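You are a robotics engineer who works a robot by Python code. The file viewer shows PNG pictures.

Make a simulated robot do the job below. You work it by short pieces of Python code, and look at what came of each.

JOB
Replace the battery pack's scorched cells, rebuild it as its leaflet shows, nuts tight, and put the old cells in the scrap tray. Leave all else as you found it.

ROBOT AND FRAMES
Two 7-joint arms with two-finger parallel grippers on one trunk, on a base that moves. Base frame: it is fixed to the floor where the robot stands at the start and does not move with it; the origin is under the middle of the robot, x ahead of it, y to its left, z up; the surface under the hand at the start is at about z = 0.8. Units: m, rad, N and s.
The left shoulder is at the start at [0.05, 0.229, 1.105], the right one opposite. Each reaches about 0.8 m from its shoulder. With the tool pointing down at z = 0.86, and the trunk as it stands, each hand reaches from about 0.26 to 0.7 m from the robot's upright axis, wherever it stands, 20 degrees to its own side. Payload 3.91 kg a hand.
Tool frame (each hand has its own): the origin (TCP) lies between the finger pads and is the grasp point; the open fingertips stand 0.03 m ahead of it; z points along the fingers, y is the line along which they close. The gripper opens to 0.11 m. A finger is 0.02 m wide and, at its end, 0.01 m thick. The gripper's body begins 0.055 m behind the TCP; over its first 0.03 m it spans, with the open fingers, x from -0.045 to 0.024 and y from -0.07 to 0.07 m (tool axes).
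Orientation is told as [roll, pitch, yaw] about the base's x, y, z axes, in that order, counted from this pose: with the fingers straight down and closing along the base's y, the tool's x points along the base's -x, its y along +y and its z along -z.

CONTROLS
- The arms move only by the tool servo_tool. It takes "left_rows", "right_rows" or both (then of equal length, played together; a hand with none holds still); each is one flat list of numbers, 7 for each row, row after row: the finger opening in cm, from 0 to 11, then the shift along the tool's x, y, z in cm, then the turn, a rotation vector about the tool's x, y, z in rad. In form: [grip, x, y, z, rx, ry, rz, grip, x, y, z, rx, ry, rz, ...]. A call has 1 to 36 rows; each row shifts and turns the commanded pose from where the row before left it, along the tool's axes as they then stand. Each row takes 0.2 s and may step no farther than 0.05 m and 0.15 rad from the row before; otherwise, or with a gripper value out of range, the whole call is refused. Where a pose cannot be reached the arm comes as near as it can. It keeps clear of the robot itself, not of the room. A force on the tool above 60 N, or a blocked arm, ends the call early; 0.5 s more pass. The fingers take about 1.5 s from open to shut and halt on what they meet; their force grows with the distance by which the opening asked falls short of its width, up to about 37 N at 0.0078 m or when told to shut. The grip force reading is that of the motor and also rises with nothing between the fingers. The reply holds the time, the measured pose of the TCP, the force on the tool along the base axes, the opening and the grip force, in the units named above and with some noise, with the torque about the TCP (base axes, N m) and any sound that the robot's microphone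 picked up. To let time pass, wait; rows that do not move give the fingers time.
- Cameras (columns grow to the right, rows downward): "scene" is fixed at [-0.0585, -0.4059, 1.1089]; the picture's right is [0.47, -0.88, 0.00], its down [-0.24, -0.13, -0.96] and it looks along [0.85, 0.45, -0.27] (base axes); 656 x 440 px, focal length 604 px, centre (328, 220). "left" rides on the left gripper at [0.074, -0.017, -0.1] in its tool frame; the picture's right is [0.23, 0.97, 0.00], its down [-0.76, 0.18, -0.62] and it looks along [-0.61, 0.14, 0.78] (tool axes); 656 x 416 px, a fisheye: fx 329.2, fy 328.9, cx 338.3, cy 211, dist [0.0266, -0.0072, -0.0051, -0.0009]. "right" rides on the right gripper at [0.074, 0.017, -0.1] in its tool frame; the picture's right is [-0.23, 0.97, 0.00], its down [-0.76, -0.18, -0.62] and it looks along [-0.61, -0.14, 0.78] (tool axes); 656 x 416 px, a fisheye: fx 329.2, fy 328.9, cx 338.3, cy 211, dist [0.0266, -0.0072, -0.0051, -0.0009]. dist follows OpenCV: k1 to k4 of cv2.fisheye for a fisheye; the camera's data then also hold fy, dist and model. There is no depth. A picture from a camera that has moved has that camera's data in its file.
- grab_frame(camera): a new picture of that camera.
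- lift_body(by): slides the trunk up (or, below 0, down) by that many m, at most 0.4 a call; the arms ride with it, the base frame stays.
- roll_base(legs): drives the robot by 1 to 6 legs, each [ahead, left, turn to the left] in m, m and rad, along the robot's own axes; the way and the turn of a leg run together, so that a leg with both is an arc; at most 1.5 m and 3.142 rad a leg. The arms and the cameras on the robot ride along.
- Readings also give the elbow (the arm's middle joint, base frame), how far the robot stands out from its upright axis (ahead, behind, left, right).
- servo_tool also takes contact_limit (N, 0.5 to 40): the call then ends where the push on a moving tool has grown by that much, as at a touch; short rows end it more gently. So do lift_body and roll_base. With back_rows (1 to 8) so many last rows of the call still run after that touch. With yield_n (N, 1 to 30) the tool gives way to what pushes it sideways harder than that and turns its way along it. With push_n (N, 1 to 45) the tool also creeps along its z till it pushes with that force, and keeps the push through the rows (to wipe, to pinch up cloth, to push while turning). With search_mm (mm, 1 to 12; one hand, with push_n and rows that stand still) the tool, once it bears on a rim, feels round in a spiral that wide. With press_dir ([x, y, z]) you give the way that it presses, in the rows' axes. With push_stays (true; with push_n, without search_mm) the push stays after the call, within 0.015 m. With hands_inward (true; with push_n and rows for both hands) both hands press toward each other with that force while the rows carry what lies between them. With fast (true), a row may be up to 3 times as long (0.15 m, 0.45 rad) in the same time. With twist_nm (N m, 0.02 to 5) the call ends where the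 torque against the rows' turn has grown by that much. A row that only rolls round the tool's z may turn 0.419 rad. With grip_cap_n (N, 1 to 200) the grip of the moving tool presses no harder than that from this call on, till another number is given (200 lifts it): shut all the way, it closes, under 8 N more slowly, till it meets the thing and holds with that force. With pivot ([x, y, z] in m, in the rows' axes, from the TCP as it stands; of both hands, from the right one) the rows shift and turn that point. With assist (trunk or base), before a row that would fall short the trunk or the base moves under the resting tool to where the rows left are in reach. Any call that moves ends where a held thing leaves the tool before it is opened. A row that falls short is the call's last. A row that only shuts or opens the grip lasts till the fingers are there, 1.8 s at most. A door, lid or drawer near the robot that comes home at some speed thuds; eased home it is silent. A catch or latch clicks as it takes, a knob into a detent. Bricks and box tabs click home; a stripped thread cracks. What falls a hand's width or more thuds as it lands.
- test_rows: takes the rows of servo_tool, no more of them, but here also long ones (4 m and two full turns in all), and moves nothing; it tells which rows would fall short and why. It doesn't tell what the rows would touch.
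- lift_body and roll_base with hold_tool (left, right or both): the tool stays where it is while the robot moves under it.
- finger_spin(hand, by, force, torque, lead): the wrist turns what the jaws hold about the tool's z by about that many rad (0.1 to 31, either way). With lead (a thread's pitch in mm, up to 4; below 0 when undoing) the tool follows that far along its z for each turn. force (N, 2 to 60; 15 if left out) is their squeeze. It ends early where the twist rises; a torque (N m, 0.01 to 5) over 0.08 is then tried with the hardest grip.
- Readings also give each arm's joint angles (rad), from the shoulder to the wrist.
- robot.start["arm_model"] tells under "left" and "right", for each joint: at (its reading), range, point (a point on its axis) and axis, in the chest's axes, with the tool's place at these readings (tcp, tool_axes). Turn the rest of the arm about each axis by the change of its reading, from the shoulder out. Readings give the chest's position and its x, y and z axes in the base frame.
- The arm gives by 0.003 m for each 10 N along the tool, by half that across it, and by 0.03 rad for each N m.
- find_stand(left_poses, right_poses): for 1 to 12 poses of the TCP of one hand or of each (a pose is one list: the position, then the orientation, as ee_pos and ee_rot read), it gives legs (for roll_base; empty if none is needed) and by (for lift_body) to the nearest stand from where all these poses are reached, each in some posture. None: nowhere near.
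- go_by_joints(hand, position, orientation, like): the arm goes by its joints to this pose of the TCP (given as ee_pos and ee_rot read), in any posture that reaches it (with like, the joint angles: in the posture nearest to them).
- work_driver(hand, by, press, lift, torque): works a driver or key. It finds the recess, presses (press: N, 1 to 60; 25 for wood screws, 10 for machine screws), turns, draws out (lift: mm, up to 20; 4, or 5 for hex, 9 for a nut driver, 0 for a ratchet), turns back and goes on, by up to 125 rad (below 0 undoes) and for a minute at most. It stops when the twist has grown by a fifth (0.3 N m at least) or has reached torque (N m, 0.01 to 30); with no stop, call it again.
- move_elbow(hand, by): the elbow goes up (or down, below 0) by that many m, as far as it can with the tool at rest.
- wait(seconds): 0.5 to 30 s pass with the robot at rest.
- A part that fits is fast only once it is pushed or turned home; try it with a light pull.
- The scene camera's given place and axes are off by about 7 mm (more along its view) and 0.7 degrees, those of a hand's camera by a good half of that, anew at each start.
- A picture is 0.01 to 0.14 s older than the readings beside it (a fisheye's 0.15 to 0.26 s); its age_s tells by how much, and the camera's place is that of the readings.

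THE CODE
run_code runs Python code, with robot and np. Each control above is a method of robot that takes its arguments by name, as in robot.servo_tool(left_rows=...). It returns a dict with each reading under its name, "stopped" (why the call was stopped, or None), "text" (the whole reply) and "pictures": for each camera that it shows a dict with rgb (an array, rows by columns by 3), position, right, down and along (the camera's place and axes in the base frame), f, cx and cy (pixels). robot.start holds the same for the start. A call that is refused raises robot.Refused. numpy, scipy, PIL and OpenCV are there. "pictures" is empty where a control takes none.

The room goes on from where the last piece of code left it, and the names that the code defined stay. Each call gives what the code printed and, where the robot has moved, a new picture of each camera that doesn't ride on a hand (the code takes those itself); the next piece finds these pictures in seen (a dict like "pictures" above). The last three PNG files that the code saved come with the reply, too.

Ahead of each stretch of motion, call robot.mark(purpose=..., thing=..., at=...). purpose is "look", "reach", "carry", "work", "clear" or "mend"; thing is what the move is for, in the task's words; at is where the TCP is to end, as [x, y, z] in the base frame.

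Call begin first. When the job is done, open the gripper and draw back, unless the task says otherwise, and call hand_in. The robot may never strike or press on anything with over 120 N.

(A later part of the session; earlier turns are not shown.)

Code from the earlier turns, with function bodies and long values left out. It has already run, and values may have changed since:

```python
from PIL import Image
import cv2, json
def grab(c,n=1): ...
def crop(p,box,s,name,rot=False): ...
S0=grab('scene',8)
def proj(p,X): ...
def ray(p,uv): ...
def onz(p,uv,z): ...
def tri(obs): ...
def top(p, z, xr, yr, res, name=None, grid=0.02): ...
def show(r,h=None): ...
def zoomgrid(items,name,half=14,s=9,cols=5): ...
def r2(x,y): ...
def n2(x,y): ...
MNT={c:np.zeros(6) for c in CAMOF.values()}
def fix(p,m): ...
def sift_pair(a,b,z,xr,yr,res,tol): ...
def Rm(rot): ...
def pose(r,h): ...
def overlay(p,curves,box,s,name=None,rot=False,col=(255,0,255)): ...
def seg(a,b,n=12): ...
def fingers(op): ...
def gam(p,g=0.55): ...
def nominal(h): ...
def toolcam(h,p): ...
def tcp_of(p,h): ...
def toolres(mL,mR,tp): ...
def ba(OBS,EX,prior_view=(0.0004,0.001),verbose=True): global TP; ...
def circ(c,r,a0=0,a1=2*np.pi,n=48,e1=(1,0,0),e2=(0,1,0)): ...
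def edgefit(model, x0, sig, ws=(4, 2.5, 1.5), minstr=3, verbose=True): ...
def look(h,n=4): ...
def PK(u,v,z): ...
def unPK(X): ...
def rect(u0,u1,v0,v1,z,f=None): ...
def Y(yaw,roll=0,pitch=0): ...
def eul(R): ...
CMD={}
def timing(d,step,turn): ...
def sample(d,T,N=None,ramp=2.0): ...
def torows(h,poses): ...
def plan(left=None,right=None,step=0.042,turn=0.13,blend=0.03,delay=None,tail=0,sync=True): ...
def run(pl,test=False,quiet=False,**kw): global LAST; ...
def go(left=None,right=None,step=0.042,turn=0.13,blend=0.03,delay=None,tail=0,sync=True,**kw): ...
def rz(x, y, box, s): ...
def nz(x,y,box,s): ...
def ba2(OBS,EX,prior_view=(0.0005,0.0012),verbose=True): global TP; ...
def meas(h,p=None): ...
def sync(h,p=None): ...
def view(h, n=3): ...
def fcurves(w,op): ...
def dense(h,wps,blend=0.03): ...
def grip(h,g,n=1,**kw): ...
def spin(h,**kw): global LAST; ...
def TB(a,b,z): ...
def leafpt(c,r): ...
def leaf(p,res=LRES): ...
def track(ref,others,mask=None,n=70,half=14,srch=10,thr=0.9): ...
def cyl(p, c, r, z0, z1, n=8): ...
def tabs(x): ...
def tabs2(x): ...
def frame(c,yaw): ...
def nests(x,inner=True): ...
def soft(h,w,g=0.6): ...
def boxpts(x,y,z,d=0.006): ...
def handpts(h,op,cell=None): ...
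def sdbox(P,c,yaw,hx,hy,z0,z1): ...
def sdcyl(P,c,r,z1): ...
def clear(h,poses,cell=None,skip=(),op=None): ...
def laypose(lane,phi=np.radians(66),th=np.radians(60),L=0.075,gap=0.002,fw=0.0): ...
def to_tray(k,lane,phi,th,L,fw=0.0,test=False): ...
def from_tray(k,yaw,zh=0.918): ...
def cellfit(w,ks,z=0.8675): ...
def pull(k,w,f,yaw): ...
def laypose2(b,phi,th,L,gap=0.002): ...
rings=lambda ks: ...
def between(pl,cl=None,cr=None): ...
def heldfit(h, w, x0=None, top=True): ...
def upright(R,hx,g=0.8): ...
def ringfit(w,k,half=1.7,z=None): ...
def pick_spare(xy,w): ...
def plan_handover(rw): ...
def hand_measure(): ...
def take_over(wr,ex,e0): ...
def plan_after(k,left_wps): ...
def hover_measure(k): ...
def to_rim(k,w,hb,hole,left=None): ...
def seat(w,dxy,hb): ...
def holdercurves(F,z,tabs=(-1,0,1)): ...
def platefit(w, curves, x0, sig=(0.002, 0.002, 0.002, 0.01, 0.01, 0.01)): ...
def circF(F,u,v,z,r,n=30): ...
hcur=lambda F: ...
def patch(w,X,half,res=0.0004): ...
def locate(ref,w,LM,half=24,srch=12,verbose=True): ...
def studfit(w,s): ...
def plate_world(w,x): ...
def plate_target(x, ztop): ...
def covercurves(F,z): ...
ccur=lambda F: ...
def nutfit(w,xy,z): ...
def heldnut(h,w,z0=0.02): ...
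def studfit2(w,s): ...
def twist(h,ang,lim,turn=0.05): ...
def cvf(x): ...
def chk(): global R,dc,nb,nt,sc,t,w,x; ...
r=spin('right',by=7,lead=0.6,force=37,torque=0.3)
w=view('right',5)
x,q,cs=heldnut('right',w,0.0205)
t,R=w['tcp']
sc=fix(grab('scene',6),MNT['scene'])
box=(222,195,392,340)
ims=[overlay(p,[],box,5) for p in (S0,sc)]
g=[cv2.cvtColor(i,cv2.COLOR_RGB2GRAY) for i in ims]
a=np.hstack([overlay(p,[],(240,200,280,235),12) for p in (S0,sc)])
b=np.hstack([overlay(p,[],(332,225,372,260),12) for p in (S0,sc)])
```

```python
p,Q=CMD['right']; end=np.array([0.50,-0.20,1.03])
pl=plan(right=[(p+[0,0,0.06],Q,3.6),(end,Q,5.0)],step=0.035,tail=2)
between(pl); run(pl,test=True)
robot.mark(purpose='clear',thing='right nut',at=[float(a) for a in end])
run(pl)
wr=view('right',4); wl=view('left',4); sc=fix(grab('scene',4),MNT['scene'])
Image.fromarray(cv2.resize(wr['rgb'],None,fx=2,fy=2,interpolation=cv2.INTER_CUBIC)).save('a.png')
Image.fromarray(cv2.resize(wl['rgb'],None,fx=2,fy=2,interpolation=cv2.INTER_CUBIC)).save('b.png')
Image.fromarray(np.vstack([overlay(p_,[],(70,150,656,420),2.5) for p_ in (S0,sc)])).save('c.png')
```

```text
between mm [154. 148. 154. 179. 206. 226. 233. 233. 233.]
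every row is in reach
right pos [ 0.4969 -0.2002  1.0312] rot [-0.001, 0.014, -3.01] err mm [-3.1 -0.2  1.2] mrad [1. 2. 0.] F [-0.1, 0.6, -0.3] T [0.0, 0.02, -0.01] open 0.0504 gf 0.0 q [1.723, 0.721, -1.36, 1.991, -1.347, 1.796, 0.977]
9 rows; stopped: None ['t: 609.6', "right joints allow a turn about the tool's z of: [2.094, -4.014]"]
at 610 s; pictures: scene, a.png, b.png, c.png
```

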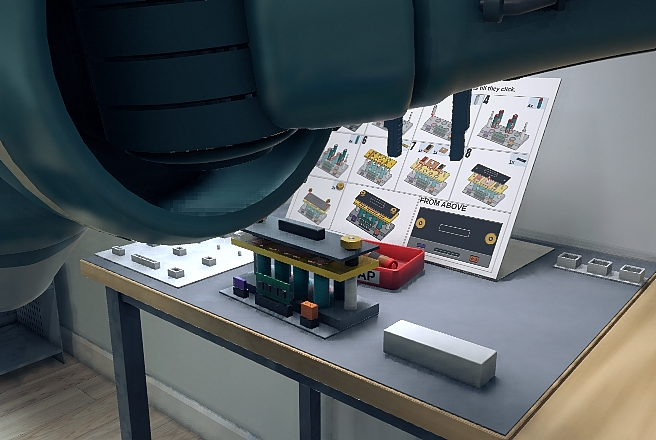

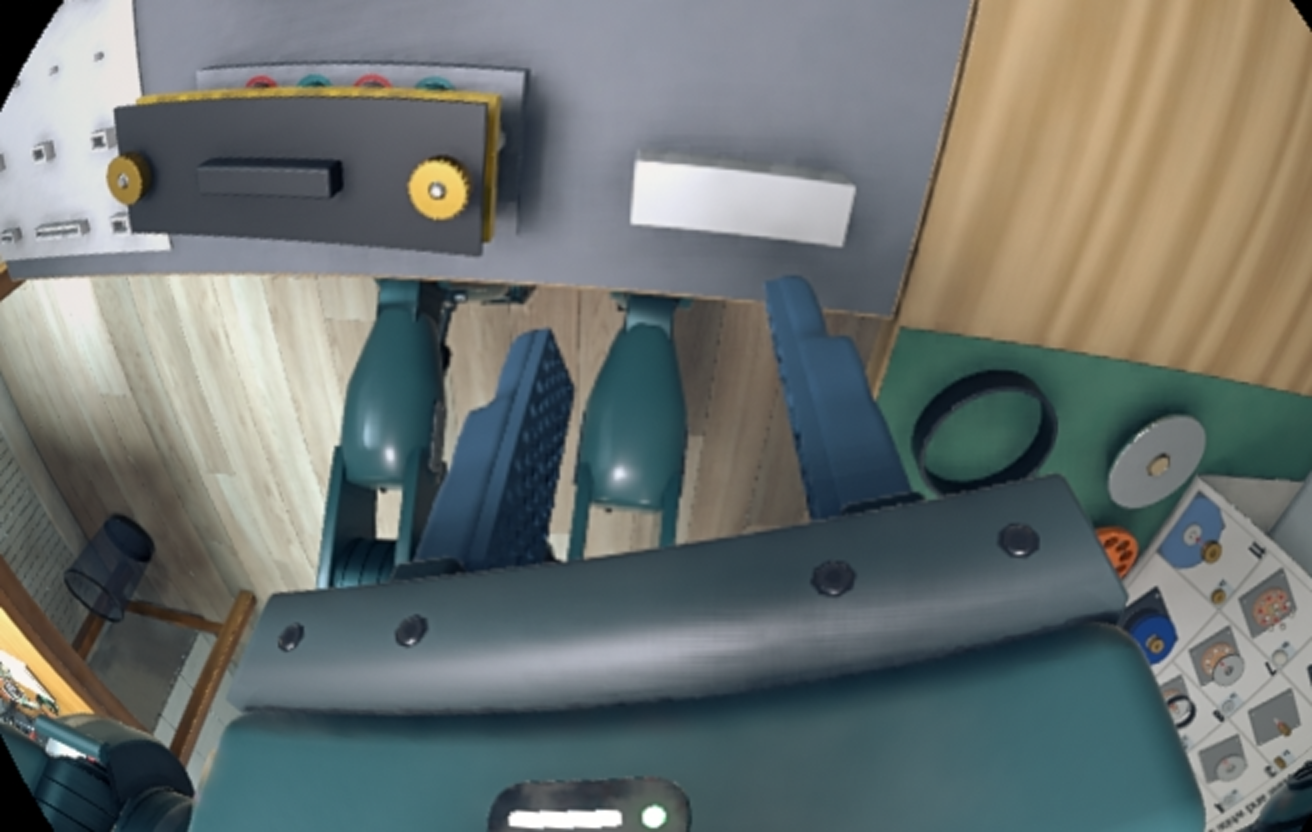

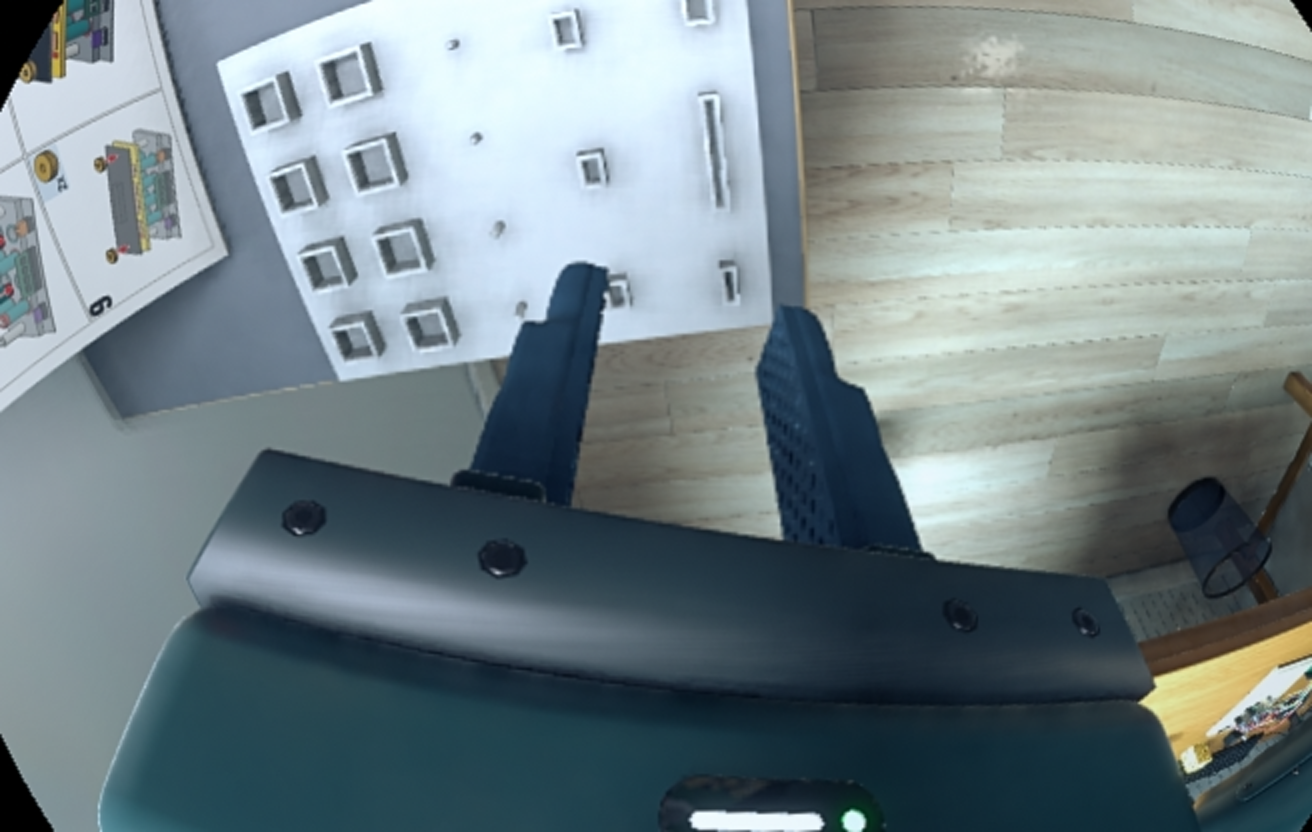

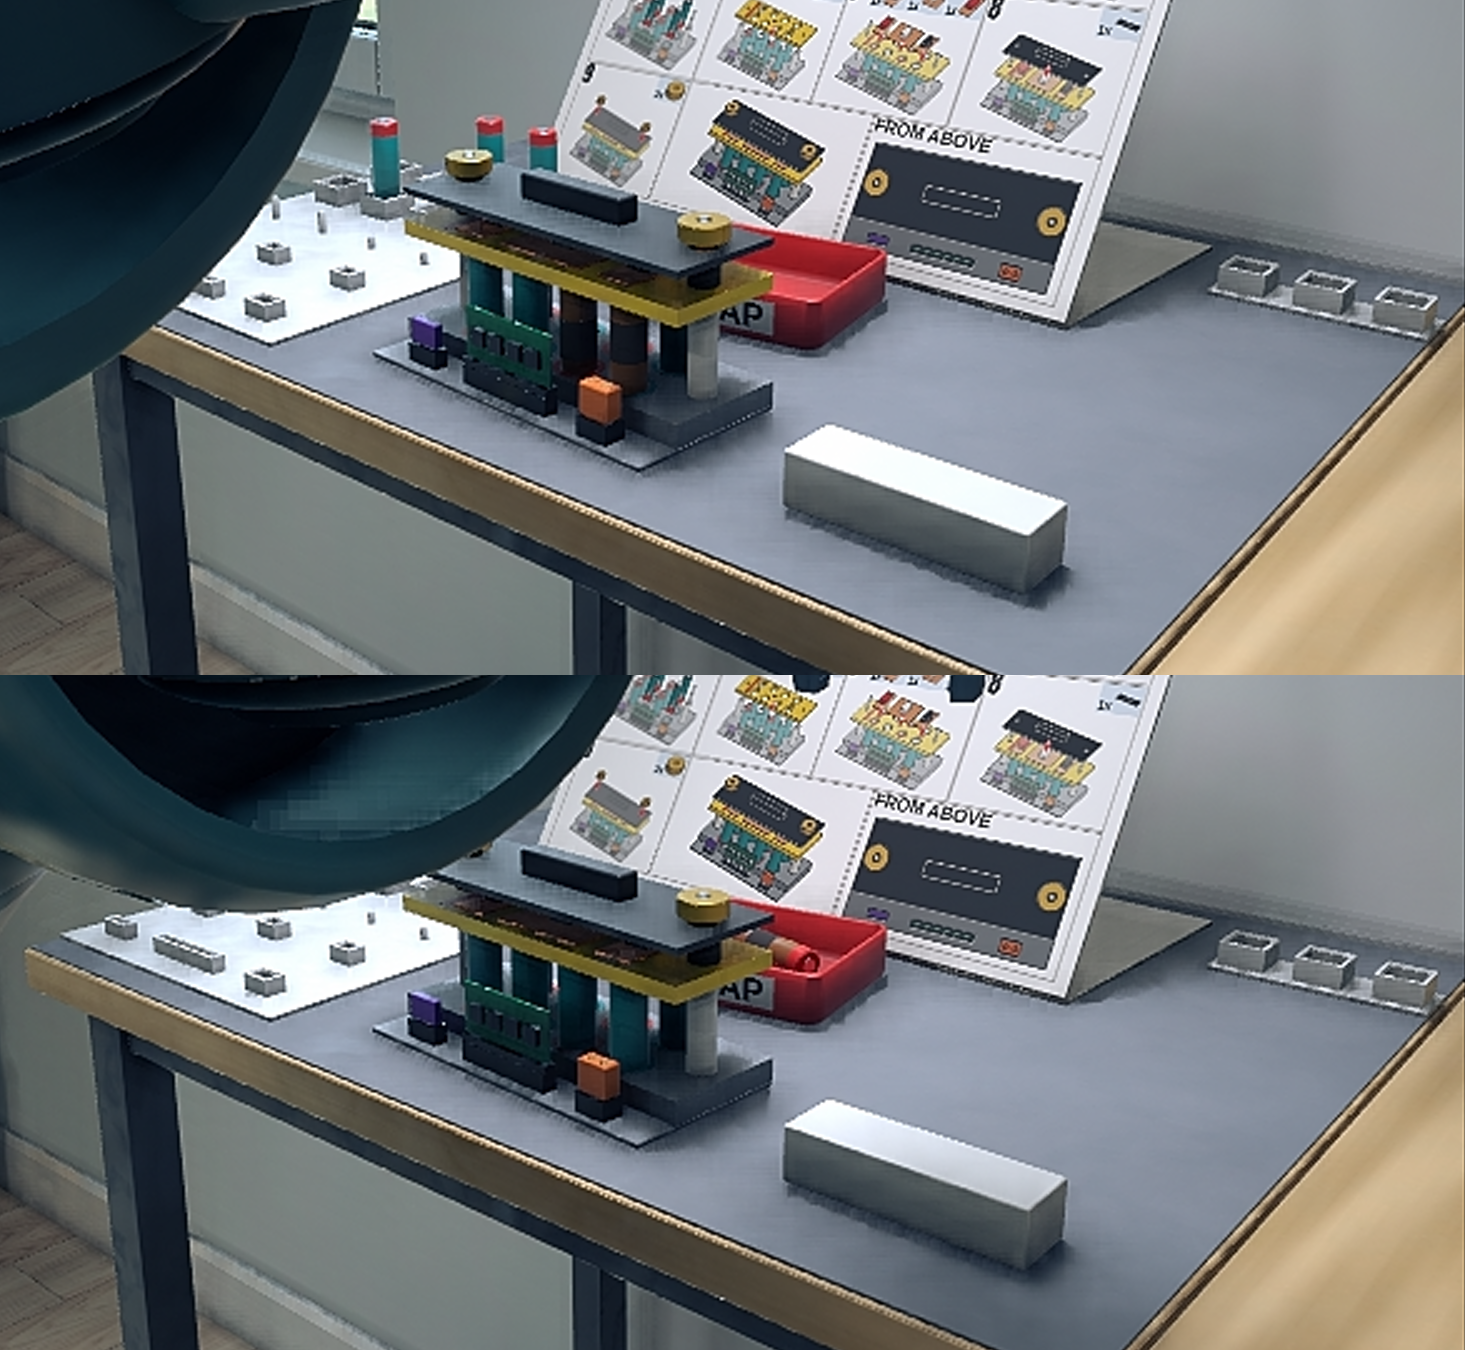

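Request:
hand_in()

```text
Handed in.
```

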